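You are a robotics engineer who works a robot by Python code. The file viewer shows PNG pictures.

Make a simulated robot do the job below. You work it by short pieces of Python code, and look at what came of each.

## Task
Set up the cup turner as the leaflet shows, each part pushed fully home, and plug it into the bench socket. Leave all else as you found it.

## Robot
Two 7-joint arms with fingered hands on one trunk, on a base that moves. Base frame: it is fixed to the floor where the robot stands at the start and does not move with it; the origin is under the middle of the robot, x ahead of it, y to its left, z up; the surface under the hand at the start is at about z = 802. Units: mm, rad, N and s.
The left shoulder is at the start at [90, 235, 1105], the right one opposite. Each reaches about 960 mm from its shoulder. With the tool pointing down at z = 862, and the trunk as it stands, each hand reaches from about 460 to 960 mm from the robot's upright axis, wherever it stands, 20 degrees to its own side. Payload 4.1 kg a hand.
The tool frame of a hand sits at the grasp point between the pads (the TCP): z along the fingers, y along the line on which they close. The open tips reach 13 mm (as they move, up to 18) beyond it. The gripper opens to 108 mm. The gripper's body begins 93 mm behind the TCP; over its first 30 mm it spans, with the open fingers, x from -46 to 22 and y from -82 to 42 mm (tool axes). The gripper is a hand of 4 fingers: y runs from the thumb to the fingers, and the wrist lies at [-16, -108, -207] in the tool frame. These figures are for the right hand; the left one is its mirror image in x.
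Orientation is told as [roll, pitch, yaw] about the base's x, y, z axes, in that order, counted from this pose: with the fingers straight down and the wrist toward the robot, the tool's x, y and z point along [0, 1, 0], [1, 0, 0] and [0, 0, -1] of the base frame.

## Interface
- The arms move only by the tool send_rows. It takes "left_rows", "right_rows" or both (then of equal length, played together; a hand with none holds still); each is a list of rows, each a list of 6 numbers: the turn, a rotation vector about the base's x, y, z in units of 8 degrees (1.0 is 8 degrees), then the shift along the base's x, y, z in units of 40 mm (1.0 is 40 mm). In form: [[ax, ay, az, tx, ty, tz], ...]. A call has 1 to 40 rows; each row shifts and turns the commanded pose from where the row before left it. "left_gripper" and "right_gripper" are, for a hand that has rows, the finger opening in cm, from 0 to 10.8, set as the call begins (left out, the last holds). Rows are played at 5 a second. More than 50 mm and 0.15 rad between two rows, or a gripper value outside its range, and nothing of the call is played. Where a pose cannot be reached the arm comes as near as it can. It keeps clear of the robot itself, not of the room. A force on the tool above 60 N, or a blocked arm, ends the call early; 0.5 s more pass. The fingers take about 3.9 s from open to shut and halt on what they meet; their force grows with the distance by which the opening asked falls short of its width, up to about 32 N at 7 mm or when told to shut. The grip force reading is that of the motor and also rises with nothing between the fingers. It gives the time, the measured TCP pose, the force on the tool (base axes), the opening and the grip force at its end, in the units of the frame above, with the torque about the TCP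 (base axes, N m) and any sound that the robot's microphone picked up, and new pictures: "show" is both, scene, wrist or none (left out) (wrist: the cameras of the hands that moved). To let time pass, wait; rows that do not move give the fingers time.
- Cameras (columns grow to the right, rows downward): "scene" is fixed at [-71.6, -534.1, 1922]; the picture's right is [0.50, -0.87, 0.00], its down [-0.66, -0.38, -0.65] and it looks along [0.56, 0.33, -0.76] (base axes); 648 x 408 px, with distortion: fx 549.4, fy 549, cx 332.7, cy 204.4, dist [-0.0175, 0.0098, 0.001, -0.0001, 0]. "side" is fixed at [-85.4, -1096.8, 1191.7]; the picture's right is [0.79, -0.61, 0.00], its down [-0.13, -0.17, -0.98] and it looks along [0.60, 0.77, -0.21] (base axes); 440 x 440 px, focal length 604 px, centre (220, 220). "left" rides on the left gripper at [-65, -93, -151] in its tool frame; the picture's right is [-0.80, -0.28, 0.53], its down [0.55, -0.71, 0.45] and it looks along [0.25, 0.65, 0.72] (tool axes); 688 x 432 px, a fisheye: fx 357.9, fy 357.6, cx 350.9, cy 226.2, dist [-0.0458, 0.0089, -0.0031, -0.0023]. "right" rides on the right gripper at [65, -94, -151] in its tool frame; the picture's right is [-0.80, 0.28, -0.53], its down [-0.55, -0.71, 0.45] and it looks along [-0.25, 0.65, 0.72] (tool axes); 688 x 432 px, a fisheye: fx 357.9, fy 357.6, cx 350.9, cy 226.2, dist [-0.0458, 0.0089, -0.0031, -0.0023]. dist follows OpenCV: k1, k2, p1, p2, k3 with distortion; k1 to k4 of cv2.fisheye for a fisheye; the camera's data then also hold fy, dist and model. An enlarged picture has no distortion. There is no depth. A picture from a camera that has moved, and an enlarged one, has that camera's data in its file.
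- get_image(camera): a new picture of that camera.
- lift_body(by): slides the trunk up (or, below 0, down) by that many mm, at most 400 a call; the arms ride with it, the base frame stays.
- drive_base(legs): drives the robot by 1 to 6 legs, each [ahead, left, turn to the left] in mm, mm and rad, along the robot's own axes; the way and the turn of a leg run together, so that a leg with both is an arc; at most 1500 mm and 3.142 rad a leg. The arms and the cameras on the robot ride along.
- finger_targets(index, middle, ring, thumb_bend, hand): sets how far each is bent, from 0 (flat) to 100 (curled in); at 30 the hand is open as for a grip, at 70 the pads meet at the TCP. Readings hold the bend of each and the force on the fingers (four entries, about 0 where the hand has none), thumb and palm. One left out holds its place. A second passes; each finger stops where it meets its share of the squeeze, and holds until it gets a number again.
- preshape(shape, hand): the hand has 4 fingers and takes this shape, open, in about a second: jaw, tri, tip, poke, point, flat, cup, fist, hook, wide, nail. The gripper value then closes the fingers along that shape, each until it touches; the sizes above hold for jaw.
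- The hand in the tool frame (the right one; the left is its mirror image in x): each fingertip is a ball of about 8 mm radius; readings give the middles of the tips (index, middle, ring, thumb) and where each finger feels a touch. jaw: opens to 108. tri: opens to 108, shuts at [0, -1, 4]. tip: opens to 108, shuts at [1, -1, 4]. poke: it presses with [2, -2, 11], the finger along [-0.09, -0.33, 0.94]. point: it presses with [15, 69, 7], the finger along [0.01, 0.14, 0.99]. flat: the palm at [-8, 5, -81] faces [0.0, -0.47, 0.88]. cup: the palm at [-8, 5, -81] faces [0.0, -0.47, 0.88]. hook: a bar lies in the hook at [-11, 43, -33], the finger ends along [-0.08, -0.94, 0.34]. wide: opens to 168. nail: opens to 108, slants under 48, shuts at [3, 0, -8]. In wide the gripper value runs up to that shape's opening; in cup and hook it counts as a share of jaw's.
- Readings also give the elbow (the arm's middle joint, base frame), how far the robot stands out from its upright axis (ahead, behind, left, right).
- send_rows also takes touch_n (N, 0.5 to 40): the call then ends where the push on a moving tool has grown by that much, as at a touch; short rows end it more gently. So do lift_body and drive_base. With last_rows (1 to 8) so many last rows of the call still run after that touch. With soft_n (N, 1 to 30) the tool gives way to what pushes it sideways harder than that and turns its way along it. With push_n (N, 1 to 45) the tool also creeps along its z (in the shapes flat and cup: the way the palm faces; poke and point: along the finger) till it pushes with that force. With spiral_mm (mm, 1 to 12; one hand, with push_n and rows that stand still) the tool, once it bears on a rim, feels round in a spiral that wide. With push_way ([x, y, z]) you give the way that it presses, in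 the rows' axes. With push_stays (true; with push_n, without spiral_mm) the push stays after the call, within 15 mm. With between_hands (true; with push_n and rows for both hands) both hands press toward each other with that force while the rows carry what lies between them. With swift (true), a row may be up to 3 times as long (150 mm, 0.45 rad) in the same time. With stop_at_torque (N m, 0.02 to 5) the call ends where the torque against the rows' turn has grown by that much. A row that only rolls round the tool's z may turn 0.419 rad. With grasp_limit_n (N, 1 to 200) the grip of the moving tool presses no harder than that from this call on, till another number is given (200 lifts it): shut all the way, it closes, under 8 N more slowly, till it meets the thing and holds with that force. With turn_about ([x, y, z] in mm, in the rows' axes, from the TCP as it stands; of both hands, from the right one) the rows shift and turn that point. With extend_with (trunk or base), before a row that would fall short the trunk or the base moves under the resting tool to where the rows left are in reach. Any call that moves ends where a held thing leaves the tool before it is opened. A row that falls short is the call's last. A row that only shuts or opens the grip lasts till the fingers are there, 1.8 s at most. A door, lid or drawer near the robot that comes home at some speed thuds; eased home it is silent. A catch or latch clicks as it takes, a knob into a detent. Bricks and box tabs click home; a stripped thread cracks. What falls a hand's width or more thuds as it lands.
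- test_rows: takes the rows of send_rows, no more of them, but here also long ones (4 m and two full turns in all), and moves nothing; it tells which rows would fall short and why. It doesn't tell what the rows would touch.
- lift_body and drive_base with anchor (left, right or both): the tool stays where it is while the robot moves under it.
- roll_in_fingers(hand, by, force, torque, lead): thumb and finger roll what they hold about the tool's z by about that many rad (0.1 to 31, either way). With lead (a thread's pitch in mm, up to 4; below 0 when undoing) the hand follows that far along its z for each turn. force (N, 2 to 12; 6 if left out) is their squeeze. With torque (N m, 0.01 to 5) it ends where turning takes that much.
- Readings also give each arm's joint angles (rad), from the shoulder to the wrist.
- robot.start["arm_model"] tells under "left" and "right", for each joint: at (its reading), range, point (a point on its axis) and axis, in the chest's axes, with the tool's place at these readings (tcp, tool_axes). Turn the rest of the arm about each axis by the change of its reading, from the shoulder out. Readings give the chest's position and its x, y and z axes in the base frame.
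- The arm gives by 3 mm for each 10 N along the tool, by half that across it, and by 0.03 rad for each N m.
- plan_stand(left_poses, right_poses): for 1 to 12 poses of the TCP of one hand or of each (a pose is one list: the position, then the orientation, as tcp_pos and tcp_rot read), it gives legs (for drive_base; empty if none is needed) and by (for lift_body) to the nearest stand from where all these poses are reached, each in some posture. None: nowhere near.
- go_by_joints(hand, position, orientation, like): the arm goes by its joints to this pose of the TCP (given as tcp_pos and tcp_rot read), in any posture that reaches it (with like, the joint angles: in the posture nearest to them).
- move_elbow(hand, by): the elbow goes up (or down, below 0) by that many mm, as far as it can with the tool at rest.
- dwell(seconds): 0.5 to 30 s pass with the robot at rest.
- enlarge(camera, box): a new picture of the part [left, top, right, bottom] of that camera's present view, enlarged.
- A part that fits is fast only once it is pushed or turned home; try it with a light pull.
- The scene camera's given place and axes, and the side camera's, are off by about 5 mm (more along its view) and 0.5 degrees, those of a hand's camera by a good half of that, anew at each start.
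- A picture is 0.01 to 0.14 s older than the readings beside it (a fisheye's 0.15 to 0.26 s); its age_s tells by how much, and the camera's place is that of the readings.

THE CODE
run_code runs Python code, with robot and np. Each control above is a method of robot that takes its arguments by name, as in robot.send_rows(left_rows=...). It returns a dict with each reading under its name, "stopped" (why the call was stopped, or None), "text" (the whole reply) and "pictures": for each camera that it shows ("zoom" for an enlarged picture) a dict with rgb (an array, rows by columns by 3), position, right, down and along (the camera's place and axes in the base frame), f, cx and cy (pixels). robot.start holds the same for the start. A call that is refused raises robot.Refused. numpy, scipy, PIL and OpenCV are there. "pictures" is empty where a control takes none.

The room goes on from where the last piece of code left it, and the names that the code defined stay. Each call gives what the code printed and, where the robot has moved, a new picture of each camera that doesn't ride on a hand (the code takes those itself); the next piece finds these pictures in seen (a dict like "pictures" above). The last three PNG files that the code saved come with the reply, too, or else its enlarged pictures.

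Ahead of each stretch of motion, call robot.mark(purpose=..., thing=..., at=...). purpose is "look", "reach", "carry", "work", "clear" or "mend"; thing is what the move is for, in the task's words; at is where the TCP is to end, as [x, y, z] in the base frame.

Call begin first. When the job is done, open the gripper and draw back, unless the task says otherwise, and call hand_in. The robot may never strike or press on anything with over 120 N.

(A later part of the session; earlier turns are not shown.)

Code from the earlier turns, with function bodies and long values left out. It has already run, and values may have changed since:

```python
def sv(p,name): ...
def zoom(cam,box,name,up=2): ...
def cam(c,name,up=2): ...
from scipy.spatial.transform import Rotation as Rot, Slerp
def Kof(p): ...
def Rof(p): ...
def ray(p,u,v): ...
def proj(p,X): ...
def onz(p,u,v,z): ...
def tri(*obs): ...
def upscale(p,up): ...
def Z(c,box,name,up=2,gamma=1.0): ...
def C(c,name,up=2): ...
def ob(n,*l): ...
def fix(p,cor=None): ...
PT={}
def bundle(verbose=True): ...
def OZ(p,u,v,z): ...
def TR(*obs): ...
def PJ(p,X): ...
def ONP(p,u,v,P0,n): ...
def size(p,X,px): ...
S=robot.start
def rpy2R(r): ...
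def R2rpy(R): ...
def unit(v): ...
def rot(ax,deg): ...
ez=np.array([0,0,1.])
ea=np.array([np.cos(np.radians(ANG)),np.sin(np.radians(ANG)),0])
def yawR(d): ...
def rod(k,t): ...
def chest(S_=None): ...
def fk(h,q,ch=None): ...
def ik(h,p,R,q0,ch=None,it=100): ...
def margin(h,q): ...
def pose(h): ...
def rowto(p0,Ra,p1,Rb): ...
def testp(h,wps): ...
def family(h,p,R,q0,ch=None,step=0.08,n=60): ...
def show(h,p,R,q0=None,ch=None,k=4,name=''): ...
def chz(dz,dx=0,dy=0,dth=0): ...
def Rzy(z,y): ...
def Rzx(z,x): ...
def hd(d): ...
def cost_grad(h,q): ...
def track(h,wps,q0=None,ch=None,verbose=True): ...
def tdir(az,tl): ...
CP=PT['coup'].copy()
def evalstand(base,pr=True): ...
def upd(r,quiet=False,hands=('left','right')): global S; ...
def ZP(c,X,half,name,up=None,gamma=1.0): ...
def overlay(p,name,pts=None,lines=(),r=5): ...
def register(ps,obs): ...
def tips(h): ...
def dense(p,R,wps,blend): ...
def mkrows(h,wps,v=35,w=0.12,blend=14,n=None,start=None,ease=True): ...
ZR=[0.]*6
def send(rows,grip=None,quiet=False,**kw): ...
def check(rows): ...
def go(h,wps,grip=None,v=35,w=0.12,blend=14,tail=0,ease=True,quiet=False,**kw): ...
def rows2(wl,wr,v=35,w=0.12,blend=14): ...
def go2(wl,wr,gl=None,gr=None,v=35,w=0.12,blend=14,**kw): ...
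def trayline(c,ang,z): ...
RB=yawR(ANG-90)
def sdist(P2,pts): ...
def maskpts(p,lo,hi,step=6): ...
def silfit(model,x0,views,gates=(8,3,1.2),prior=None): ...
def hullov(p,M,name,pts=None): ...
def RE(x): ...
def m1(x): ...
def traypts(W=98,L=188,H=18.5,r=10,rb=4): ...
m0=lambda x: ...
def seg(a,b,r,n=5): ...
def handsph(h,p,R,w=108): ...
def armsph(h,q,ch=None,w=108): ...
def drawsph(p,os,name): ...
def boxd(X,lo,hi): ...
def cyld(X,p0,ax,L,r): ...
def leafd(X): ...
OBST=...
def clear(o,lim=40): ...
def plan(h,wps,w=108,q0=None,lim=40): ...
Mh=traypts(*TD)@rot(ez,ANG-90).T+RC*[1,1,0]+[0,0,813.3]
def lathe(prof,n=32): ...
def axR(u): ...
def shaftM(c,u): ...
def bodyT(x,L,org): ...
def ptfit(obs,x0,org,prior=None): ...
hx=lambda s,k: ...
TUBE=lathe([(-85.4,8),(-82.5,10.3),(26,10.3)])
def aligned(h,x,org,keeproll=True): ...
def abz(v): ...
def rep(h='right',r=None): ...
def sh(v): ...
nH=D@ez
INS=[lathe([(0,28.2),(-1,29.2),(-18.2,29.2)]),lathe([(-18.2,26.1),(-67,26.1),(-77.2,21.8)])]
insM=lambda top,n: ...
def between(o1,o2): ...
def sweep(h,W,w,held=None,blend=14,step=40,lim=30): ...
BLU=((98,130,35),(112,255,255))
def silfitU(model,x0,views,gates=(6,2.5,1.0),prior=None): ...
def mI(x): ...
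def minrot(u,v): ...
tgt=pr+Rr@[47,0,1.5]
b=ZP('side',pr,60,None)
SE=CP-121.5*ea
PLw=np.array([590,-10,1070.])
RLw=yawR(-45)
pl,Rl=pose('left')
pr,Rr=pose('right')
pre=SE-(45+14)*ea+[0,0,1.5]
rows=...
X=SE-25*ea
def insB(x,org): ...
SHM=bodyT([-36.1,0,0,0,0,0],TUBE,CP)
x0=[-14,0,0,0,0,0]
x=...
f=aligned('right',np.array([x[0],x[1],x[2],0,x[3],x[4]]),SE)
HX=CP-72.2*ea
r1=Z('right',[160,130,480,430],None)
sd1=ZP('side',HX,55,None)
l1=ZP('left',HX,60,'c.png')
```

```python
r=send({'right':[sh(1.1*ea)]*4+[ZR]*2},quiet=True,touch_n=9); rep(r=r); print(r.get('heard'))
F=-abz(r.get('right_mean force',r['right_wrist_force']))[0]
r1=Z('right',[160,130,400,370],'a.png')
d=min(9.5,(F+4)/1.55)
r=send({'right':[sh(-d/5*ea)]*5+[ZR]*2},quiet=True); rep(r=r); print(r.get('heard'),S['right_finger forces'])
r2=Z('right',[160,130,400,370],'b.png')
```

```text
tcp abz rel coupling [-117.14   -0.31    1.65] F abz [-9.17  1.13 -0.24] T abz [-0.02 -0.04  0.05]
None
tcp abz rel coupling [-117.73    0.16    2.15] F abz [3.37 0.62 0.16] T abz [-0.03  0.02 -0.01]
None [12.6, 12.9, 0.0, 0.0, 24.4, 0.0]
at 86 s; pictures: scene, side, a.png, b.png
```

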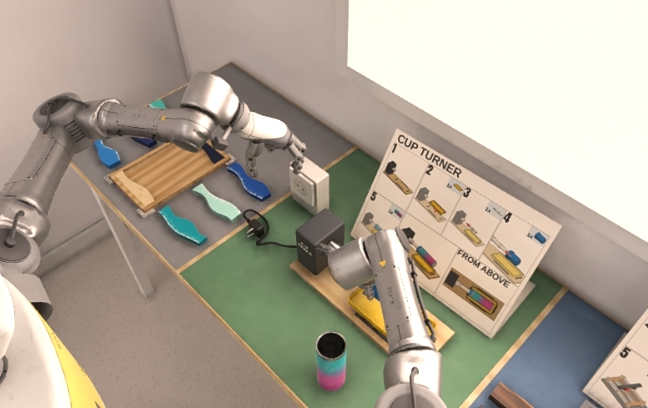

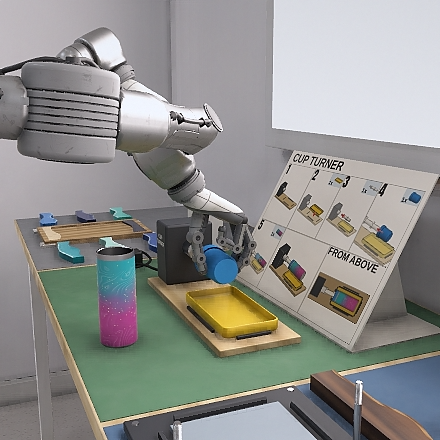

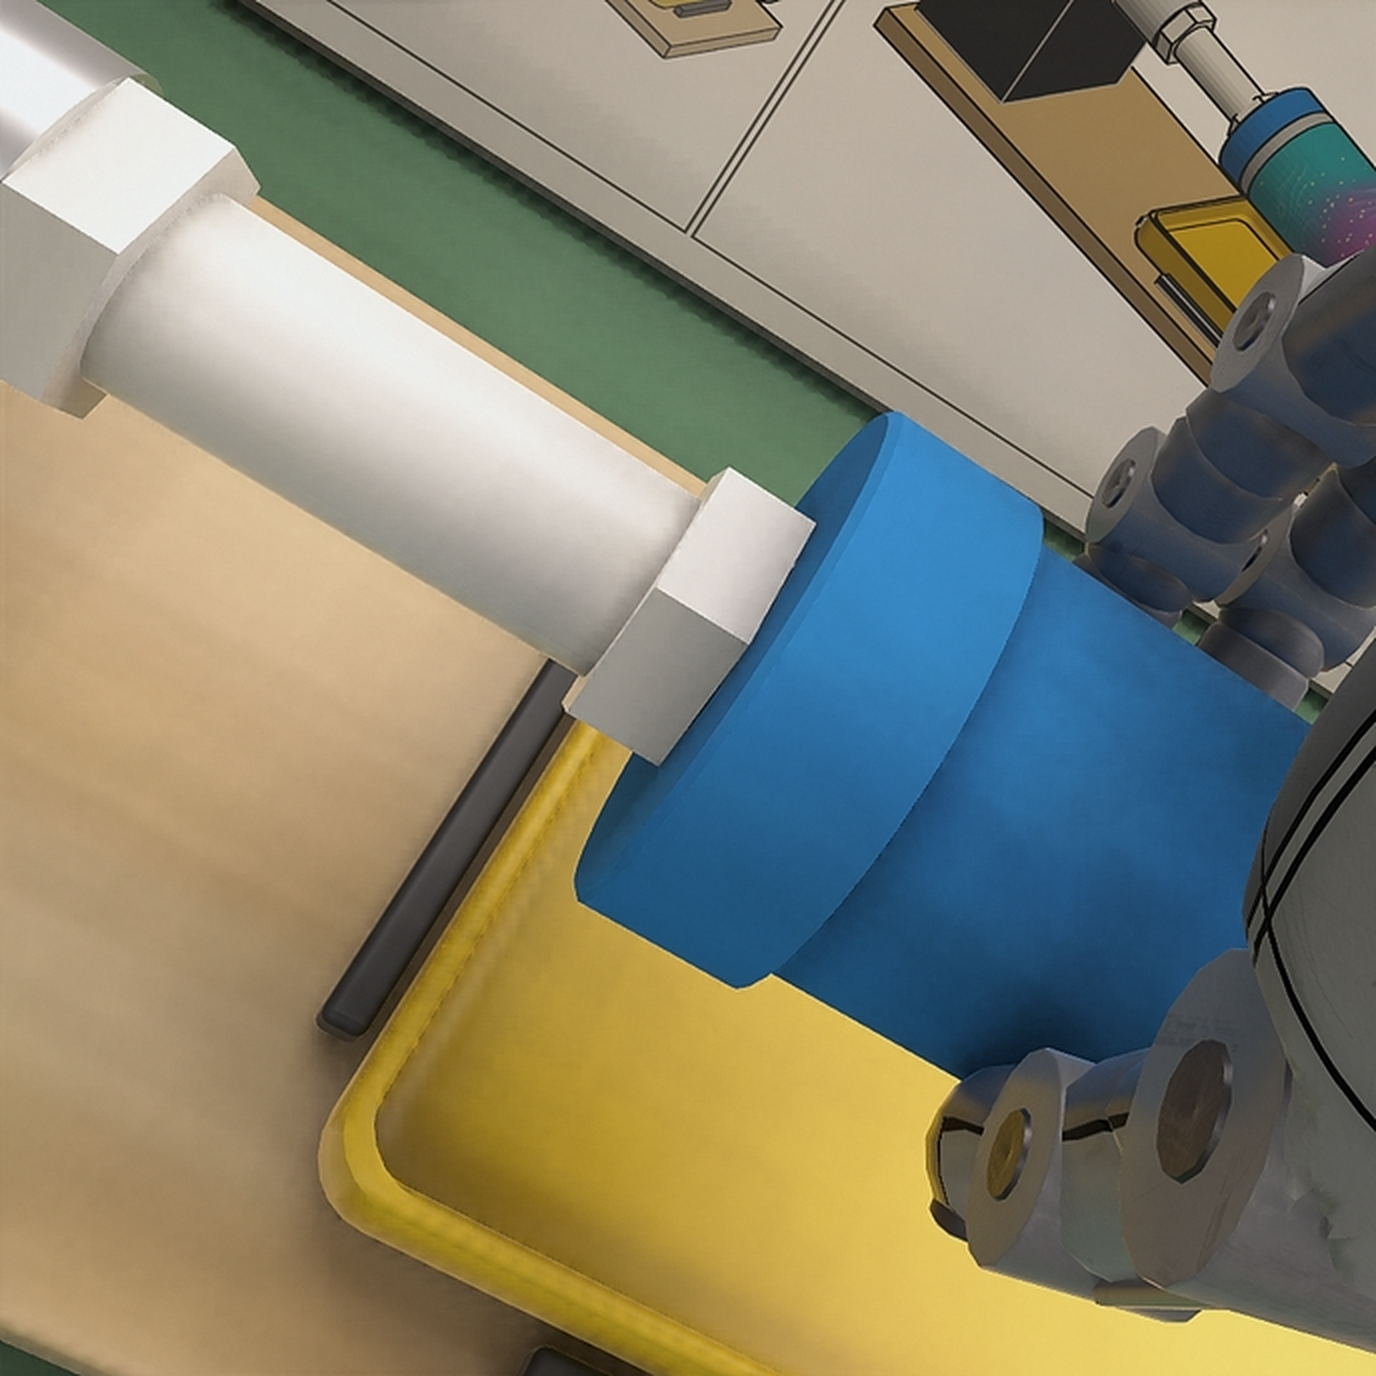

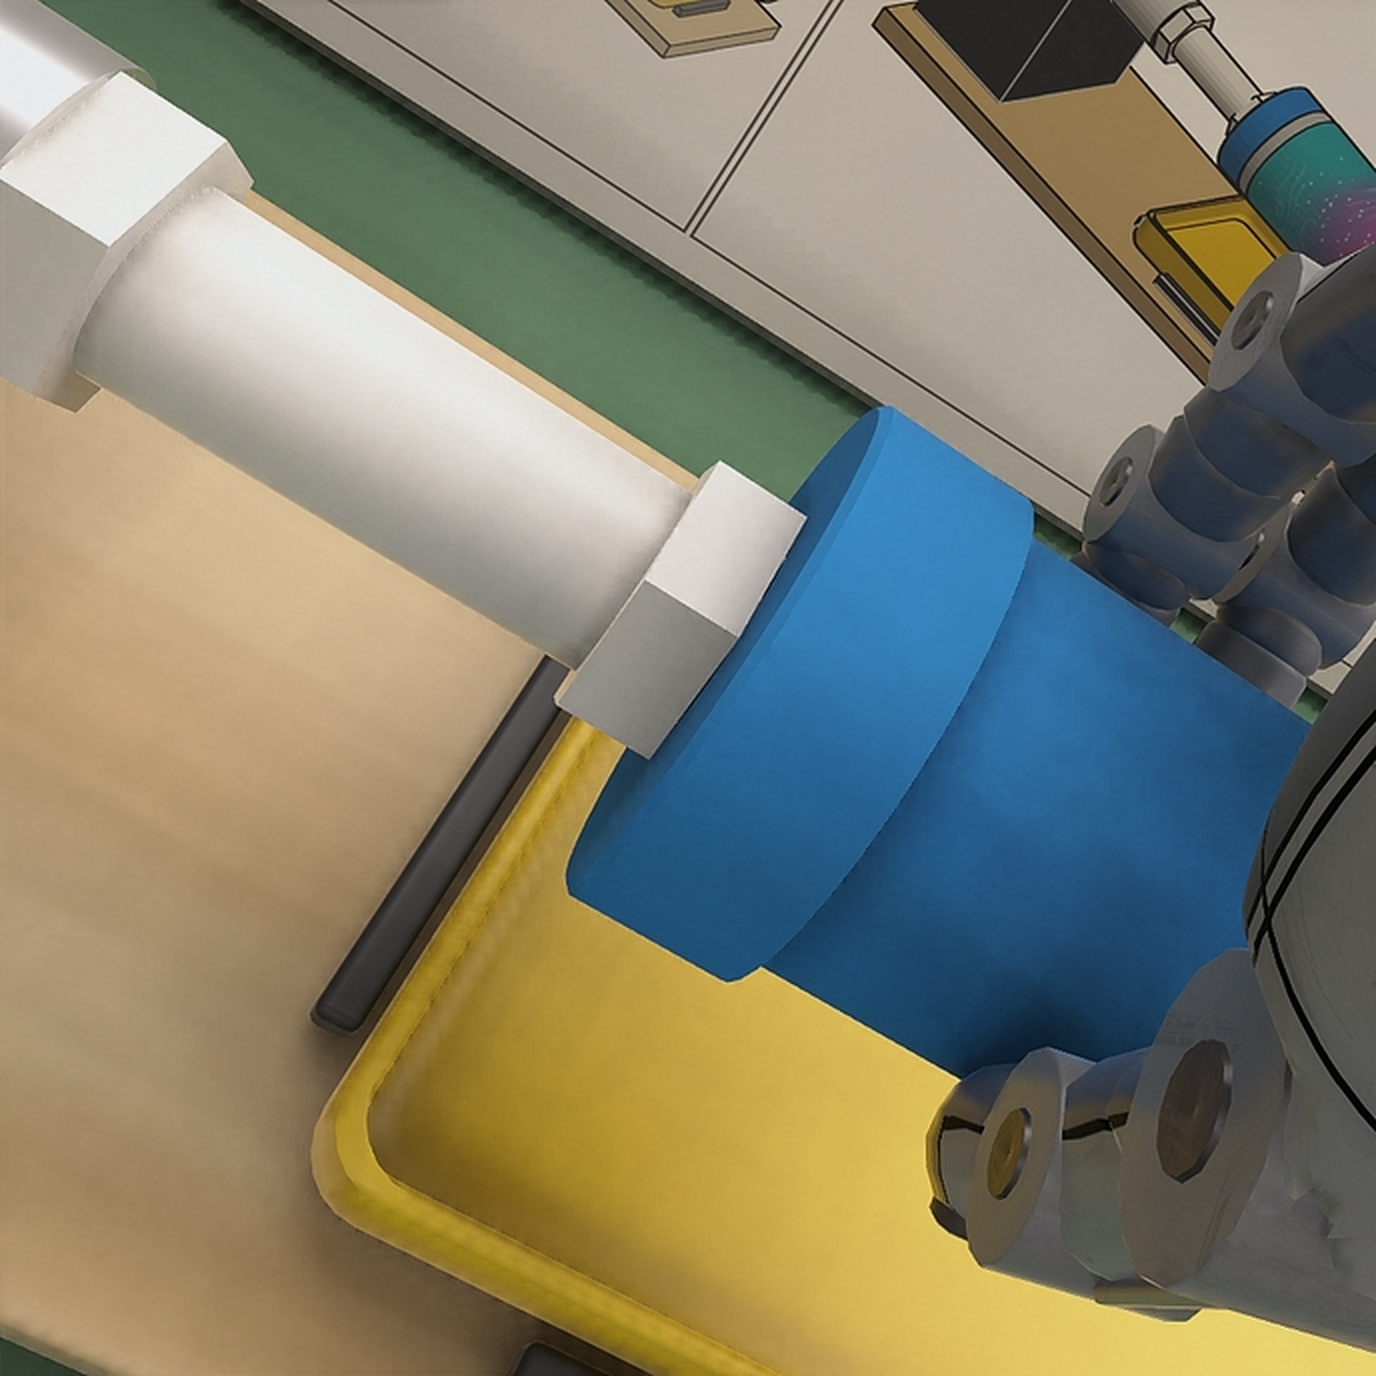

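```python
OBST['ins']=lambda X:cyld(X,CP-149.5*ea,ea,77.5,29.3); OBST['tray']=lambda X:boxd(X,[535,-310,802],[675,-85,833])
CUP=np.array([347,-288.9,885.]); p,R=pose('right'); PRE=CP-(161.5+66)*ea
def cuppath(az,tl):
    t=tdir(az,tl); Rg=Rzx(t,ez); mid=Rot.from_rotvec(0.5*Rot.from_matrix(Rg@RB.T).as_rotvec()).as_matrix()@RB
    A=[(p+[0,0,50]-25*ea,R),((p+CUP-110*t)/2+[0,0,60]-45*ea,mid),(CUP-105*t+[0,0,8],Rg),(CUP,Rg)]
    B=[(CUP+[0,0,50],Rg),((CUP+PRE)/2+[0,0,75],mid),(PRE-15*ea+[0,0,15],RB),(PRE,RB)]
    return A,B
for az in (40,50,60,70):
    for tl in (0,10,20):
        A,B=cuppath(az,tl); qs,wv,mm=track('right',A+B,verbose=False)
        ok,t=check({'right':mkrows('right',A+B,v=45,w=0.14)})
        print(az,tl,'err %.3f mm %.2f'%(wv,mm),qs[3],'elb',fk('right',qs[3])[2][3].round(),clear(armsph('right',qs[3],w=90),35),'|',ok,'' if ok else t[:230].replace('\n',' '))
```

```text
40 0 err 0.000 mm 0.10 [-0.08  0.51 -0.37  1.98 -2.58  0.11 -1.69] elb [-209. -403.  852.] cup-thumb 13 | True 
40 10 err 0.000 mm 0.00 [-0.05  0.56 -0.35  2.12 -2.8   0.39 -1.5 ] elb [-203. -425.  862.] cup-thumb 13 | True 
40 20 err 0.000 mm 0.00 [ 0.03  0.61 -0.38  2.21 -2.86  0.65 -1.45] elb [-184. -452.  875.] cup-thumb 13 | True 
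50 0 err 0.000 mm 0.48 [ 0.11  0.76 -0.61  1.88 -2.33 -0.07 -1.7 ] elb [-177. -498.  909.] table-flange 31, cup-thumb 13 | True 
50 10 err 0.000 mm 0.34 [ 0.1   0.76 -0.5   2.01 -2.53  0.22 -1.58] elb [-180. -499.  910.] cup-thumb 13 | True 
50 20 err 0.000 mm 0.19 [ 0.17  0.82 -0.52  2.12 -2.67  0.46 -1.44] elb [-164. -523.  930.] cup-thumb 13 | True 
60 0 err 0.032 mm 0.00 [-0.08  0.15 -0.07  1.74 -1.53  0.79 -3.  ] elb [-156. -293.  813.] table-wrist 22, cup-fingers 13 | True 
60 10 err 0.000 mm 0.00 [ 0.    0.51 -0.34  1.82 -1.54  0.47 -2.82] elb [-178. -418.  854.] table-wrist 34, cup-thumb 13 | True 
60 20 err 0.071 mm 0.00 [ 0.59  1.09 -1.28  1.95 -1.15 -0.29 -2.75] elb [ -97. -601. 1044.] cup-thumb 13 | True 
70 0 err 0.118 mm 0.00 [-0.01 -0.06  0.22  1.64 -1.69  1.24 -3.  ] elb [ -98. -243.  810.] table-wrist 1, cup-fingers 3 | False right hand would fall short: row 27 (row 27: joint 3 at its end (1 is at the shoulder); short by 12.0 mm and 0.087 rad; another posture of the arm reaches the last pose; with extend_with the robot looks for a place from which the 
70 10 err 0.000 mm 0.00 [ 0.03  0.31 -0.11  1.72 -1.55  0.89 -2.95] elb [-138. -364.  828.] table-wrist 12, cup-thumb 13 | True 
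70 20 err 0.000 mm 0.00 [ 0.19  0.75 -0.53  1.81 -1.46  0.47 -2.78] elb [-147. -509.  914.] cup-thumb 13 | True
at 86 s; pictures: scene, side
```

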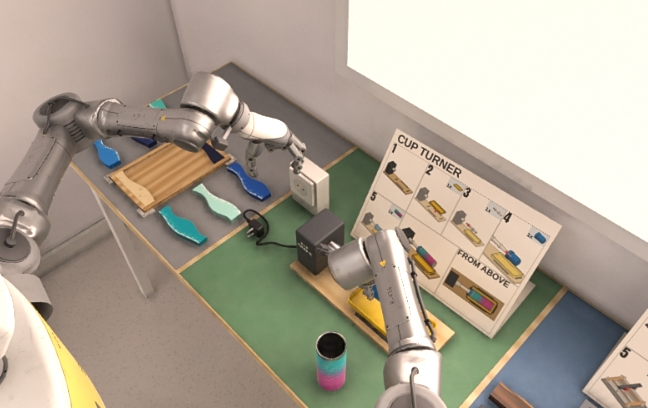

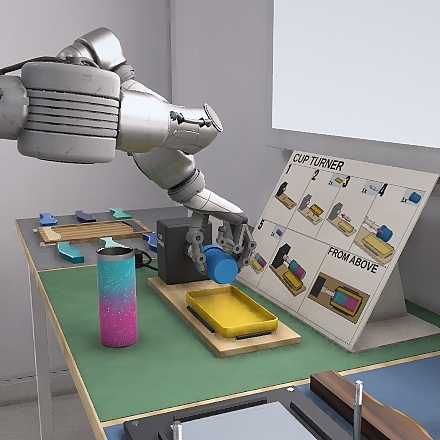

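```python
def slerp(Ra,Rb,s): return Rot.from_rotvec(s*Rot.from_matrix(Rb@Ra.T).as_rotvec()).as_matrix()@Ra
tC=tdir(48,5); RC_=Rzx(tC,ez); CG=CUP+1.0*hd(48)
A=[(p+[0,0,55],R),(p+[-60,-20,115],slerp(R,RC_,0.3)),(CG-25*hd(48)+[0,0,145],RC_),(CG-10*hd(48)+[0,0,40],RC_),(CG,RC_)]
sweep('right',A,100,blend=18,step=50,lim=45); print(check({'right':mkrows('right',A,blend=18)}))
```

```text
err 0.000 margin 0.10
[ 545. -294.  938.] m 0.72 elb [ 186. -497. 1196.] ins-fingers 33 | other 
[ 528. -300.  966.] m 0.75 elb [ 157. -527. 1201.] ins-fingers 43 | other 
[ 506. -307.  987.] m 0.75 elb [ 120. -558. 1198.]  | other 
[ 484. -312. 1005.] m 0.73 elb [  81. -583. 1190.]  | other 
[ 460. -312. 1010.] m 0.61 elb [  44. -600. 1174.]  | other 
[ 436. -311. 1014.] m 0.50 elb [   6. -612. 1153.] cup-thumb 43 | other 
[ 411. -310. 1018.] m 0.40 elb [ -33. -618. 1127.]  | other 
[ 387. -309. 1021.] m 0.31 elb [ -73. -615. 1091.]  | other 
[ 363. -308. 1025.] m 0.23 elb [-115. -601. 1044.]  | other 
[ 340. -307. 1027.] m 0.18 elb [-158. -570.  990.]  | other 
[ 334. -303.  996.] m 0.13 elb [-179. -541.  953.] cup-fingers 26 | other 
[ 339. -298.  947.] m 0.10 elb [-186. -517.  928.] cup-fingers 20 | other 
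[ 346. -290.  898.] m 0.14 elb [-187. -493.  906.] cup-thumb 17 | other 
[ 348. -288.  885.] m 0.17 elb [-186. -486.  900.] table-palm 43, cup-thumb 16 | other 
(True, 'every row is in reach\nright fingertips at the last pose, as now bent (base frame): [[372.0, -307.0, 895.0], [371.0, -308.0, 875.0], [295.0, -342.0, 864.0], [326.0, -267.0, 882.0]]')
at 86 s; pictures: scene, side
```

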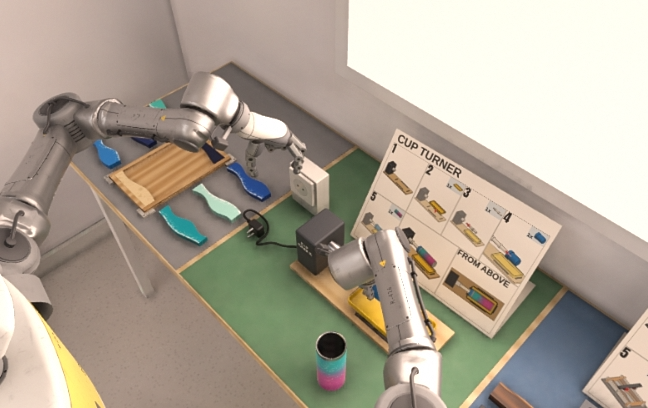

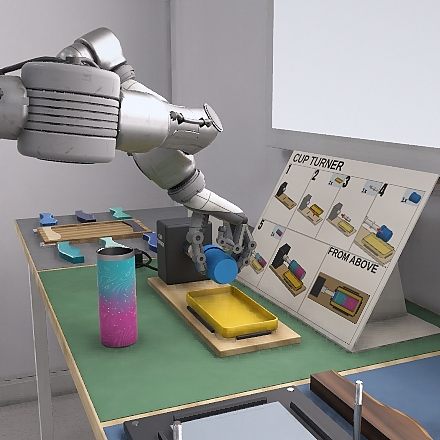

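```python
robot.mark(purpose='clear',thing='blue insert',at=[float(v) for v in p+[0,0,60]])
send({'right':[sh(2*ea)]+[ZR]*2},{'right':10.8},quiet=True); print(S['right_grip_width'],S['right_finger forces'])
p,R=pose('right'); go('right',[(p+[0,0,60],R)],v=25,quiet=True)
robot.mark(purpose='reach',thing='cup',at=[float(v) for v in CG])
upd(robot.preshape(shape='jaw',hand='right'),quiet=True)
go('right',A[1:2]+[(CG-20*hd(48)+[0,0,140],RC_)],blend=18,v=30,w=0.11)
CUPL=lathe([(0,29.25),(-146,29.25),(-148.7,27)])
cupM=lambda top,n:CUPL@axR(n).T+top
a=ZP('scene',PT['cup'],70,None); hullov(a,cupM(PT['cup'],ez),'a.png',tips('right'))
b=ZP('side',PT['cup'],110,None); hullov(b,cupM(PT['cup'],ez),'b.png',tips('right'))
c=ZP('scene',HX-20*ea,40,None); hullov(c,insB([0]*6,HX)+[Mh],'c.png')
sweep('right',A[3:],108,step=40,lim=50); print(check({'right':mkrows('right',A[3:])})[0])
```

```text
63.2 [0.0, 0.0, 0.1, 0.0, 0.1, 0.0]
clock: 94.3
right_tcp_pos: [334.2, -302.1, 1025.8]
right_tcp_rot: [1.482, 0.0, -0.735]
right_wrist_force: [1.3, -0.1, 0.1]
right_wrist_torque: [0.03, -0.01, 0.0]
right_grip_width: 104.9
right_grip_force: 0.1
right_finger forces: [0.0, 0.1, 0.1, 0.0, 0.0, 0.0]
right_fingertips: [[9.3, 61.1, 4.5], [-9.0, 61.5, 3.9], [-27.1, 62.0, 0.4], [-6.4, -60.6, 2.3]]
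right_joint angles: [0.168, 0.862, -0.305, 2.314, -2.616, 0.499, -1.215]
right_elbow: [-174.5, -537.3, 946.9]
right joints allow a turn about the tool's z of: [6.283, -2.443]
robot x, y, heading: [-93.3, -0.4, -0.452]
chest position: [-87.9, -1.1, 1192.9]
err 0.000 margin 0.21
[ 337. -300.  986.] m 0.23 elb [-181. -521.  930.] cup-fingers 25 | other 
[ 340. -297.  946.] m 0.21 elb [-188. -506.  917.] cup-thumb 23 | other 
[ 344. -292.  906.] m 0.21 elb [-189. -492.  904.] cup-thumb 20 | other 
[ 348. -288.  885.] m 0.23 elb [-187. -484.  897.] table-palm 43, cup-thumb 18 | other 
True
at 94 s; pictures: scene, side, a.png, b.png, c.png
```

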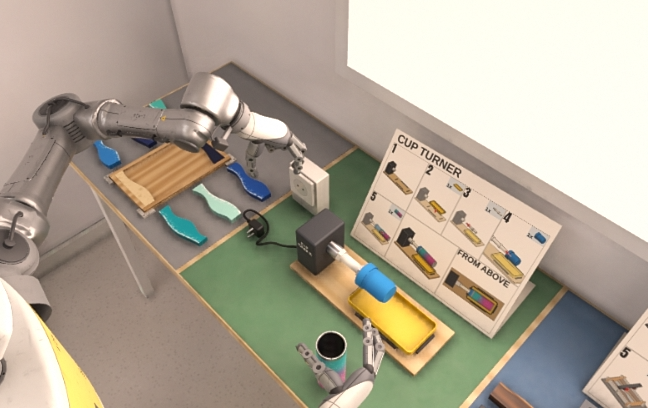

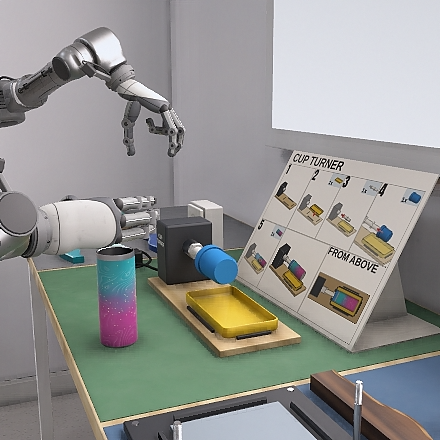

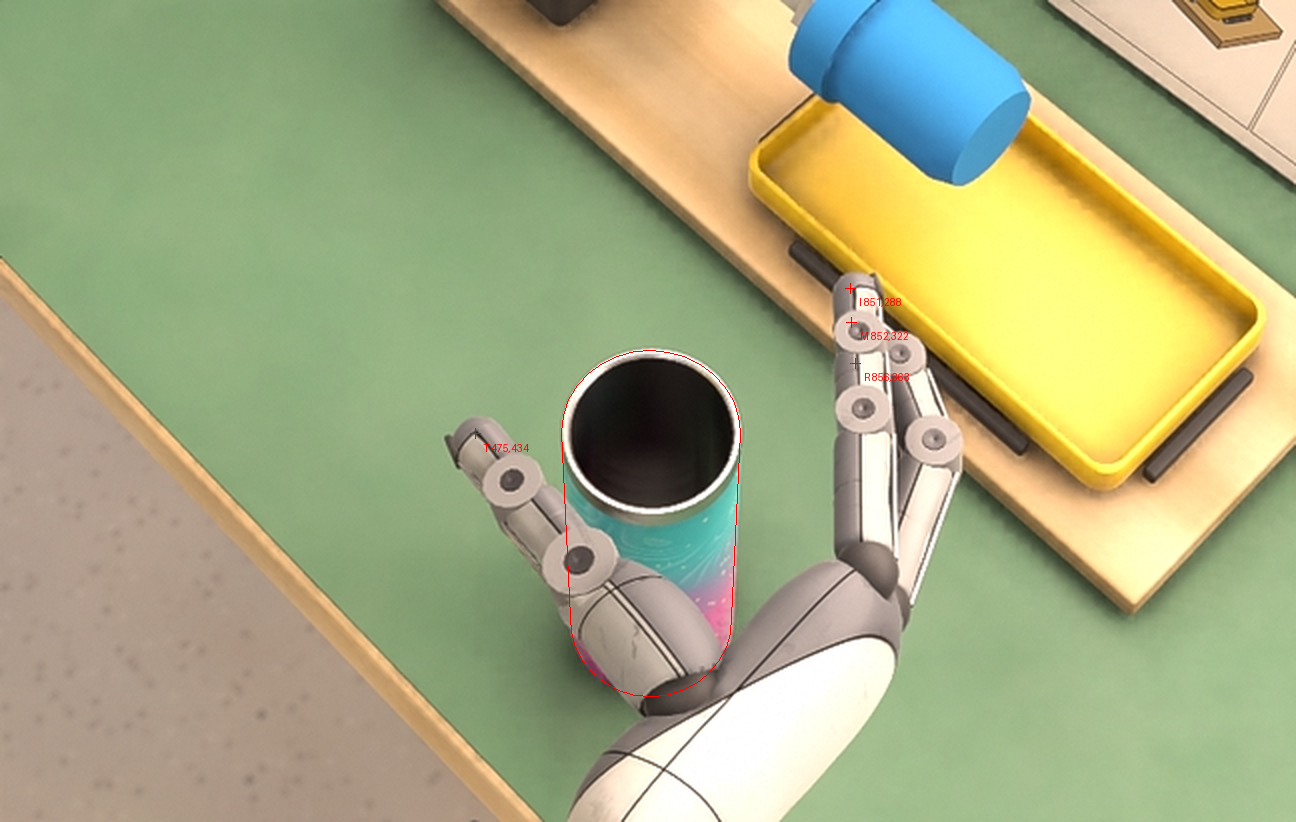

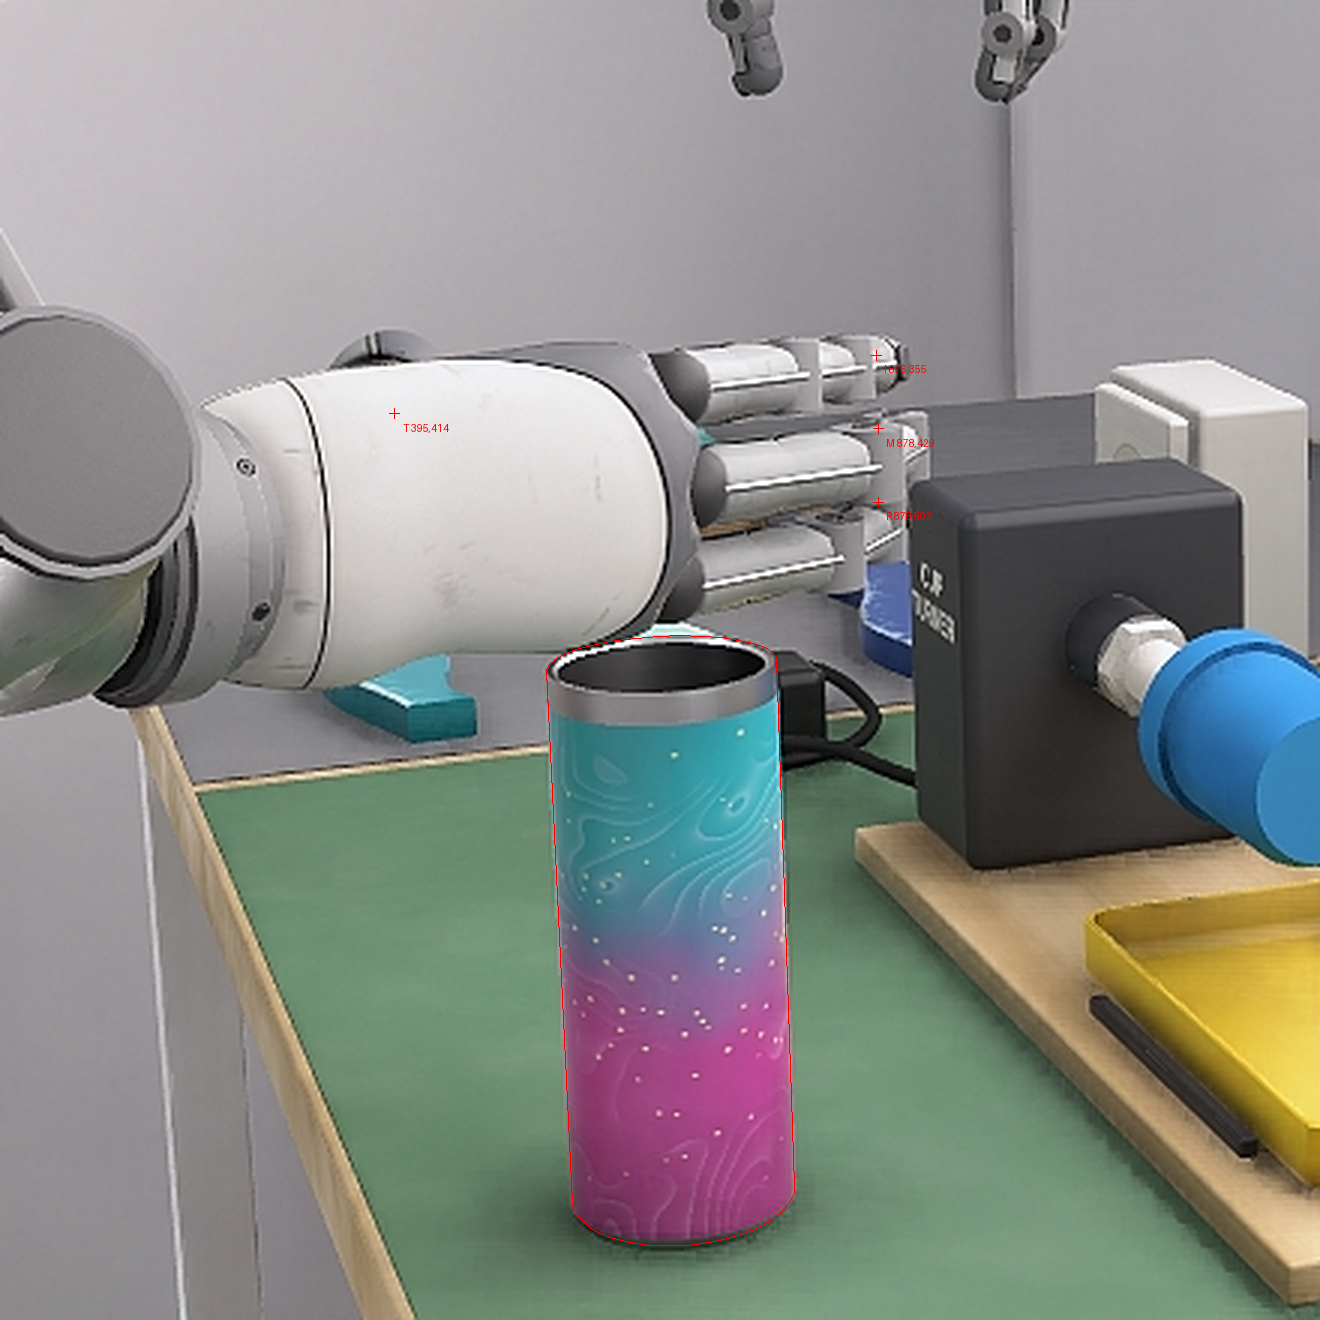

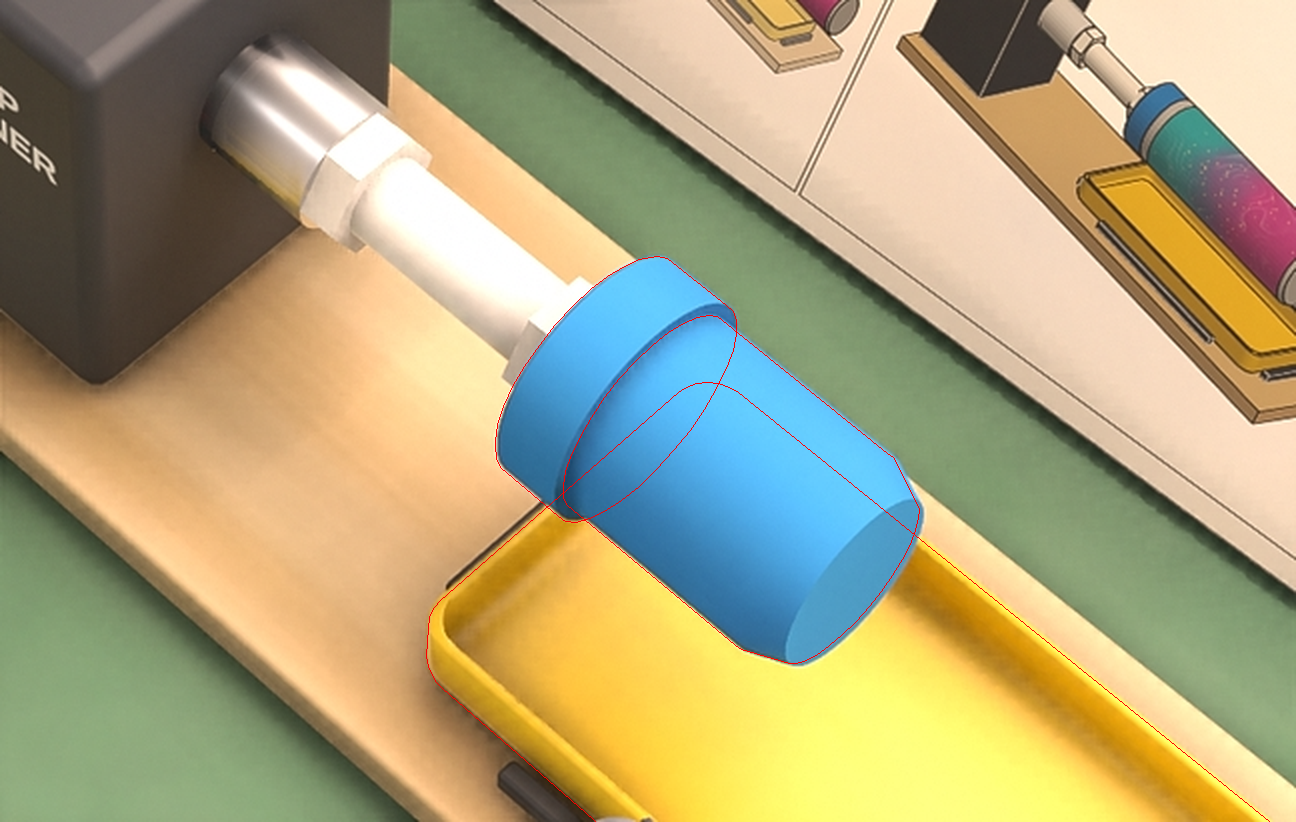

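```python
go('right',A[3:],grip=8.4,v=24,blend=10,tail=1)
p,R=pose('right'); print('cup centre in tool',(CUP-p)@R)
a=ZP('scene',CUP,45,None); hullov(a,cupM(PT['cup'],ez),'a.png',tips('right'))
b=ZP('side',CUP,90,None); hullov(b,cupM(PT['cup'],ez),'b.png',tips('right'))
c=Z('right',[120,100,480,430],None); hullov(c,cupM(PT['cup'],ez),'c.png',tips('right'))
```

```text
clock: 96.6
right_tcp_pos: [346.9, -287.4, 884.1]
right_tcp_rot: [1.482, -0.002, -0.735]
right_wrist_force: [-0.7, 0.3, 0.3]
right_wrist_torque: [0.01, -0.03, -0.01]
right_grip_width: 85.4
right_grip_force: 0.0
right_finger forces: [0.1, 0.0, 0.0, 0.1, 0.0, 0.0]
right_fingertips: [[8.8, 48.6, 3.6], [-10.0, 49.8, 4.1], [-27.0, 50.5, 0.0], [-5.8, -50.3, 2.8]]
right_joint angles: [0.045, 0.695, -0.483, 1.97, -2.485, 0.126, -1.656]
right_elbow: [-192.1, -476.1, 892.5]
right joints allow a turn about the tool's z of: [6.283, -2.269]
robot x, y, heading: [-93.3, -0.4, -0.452]
chest position: [-87.9, -0.9, 1192.6]
cup centre in tool [ 0.8   1.08 -1.12]
at 97 s; pictures: scene, side, a.png, b.png, c.png
```

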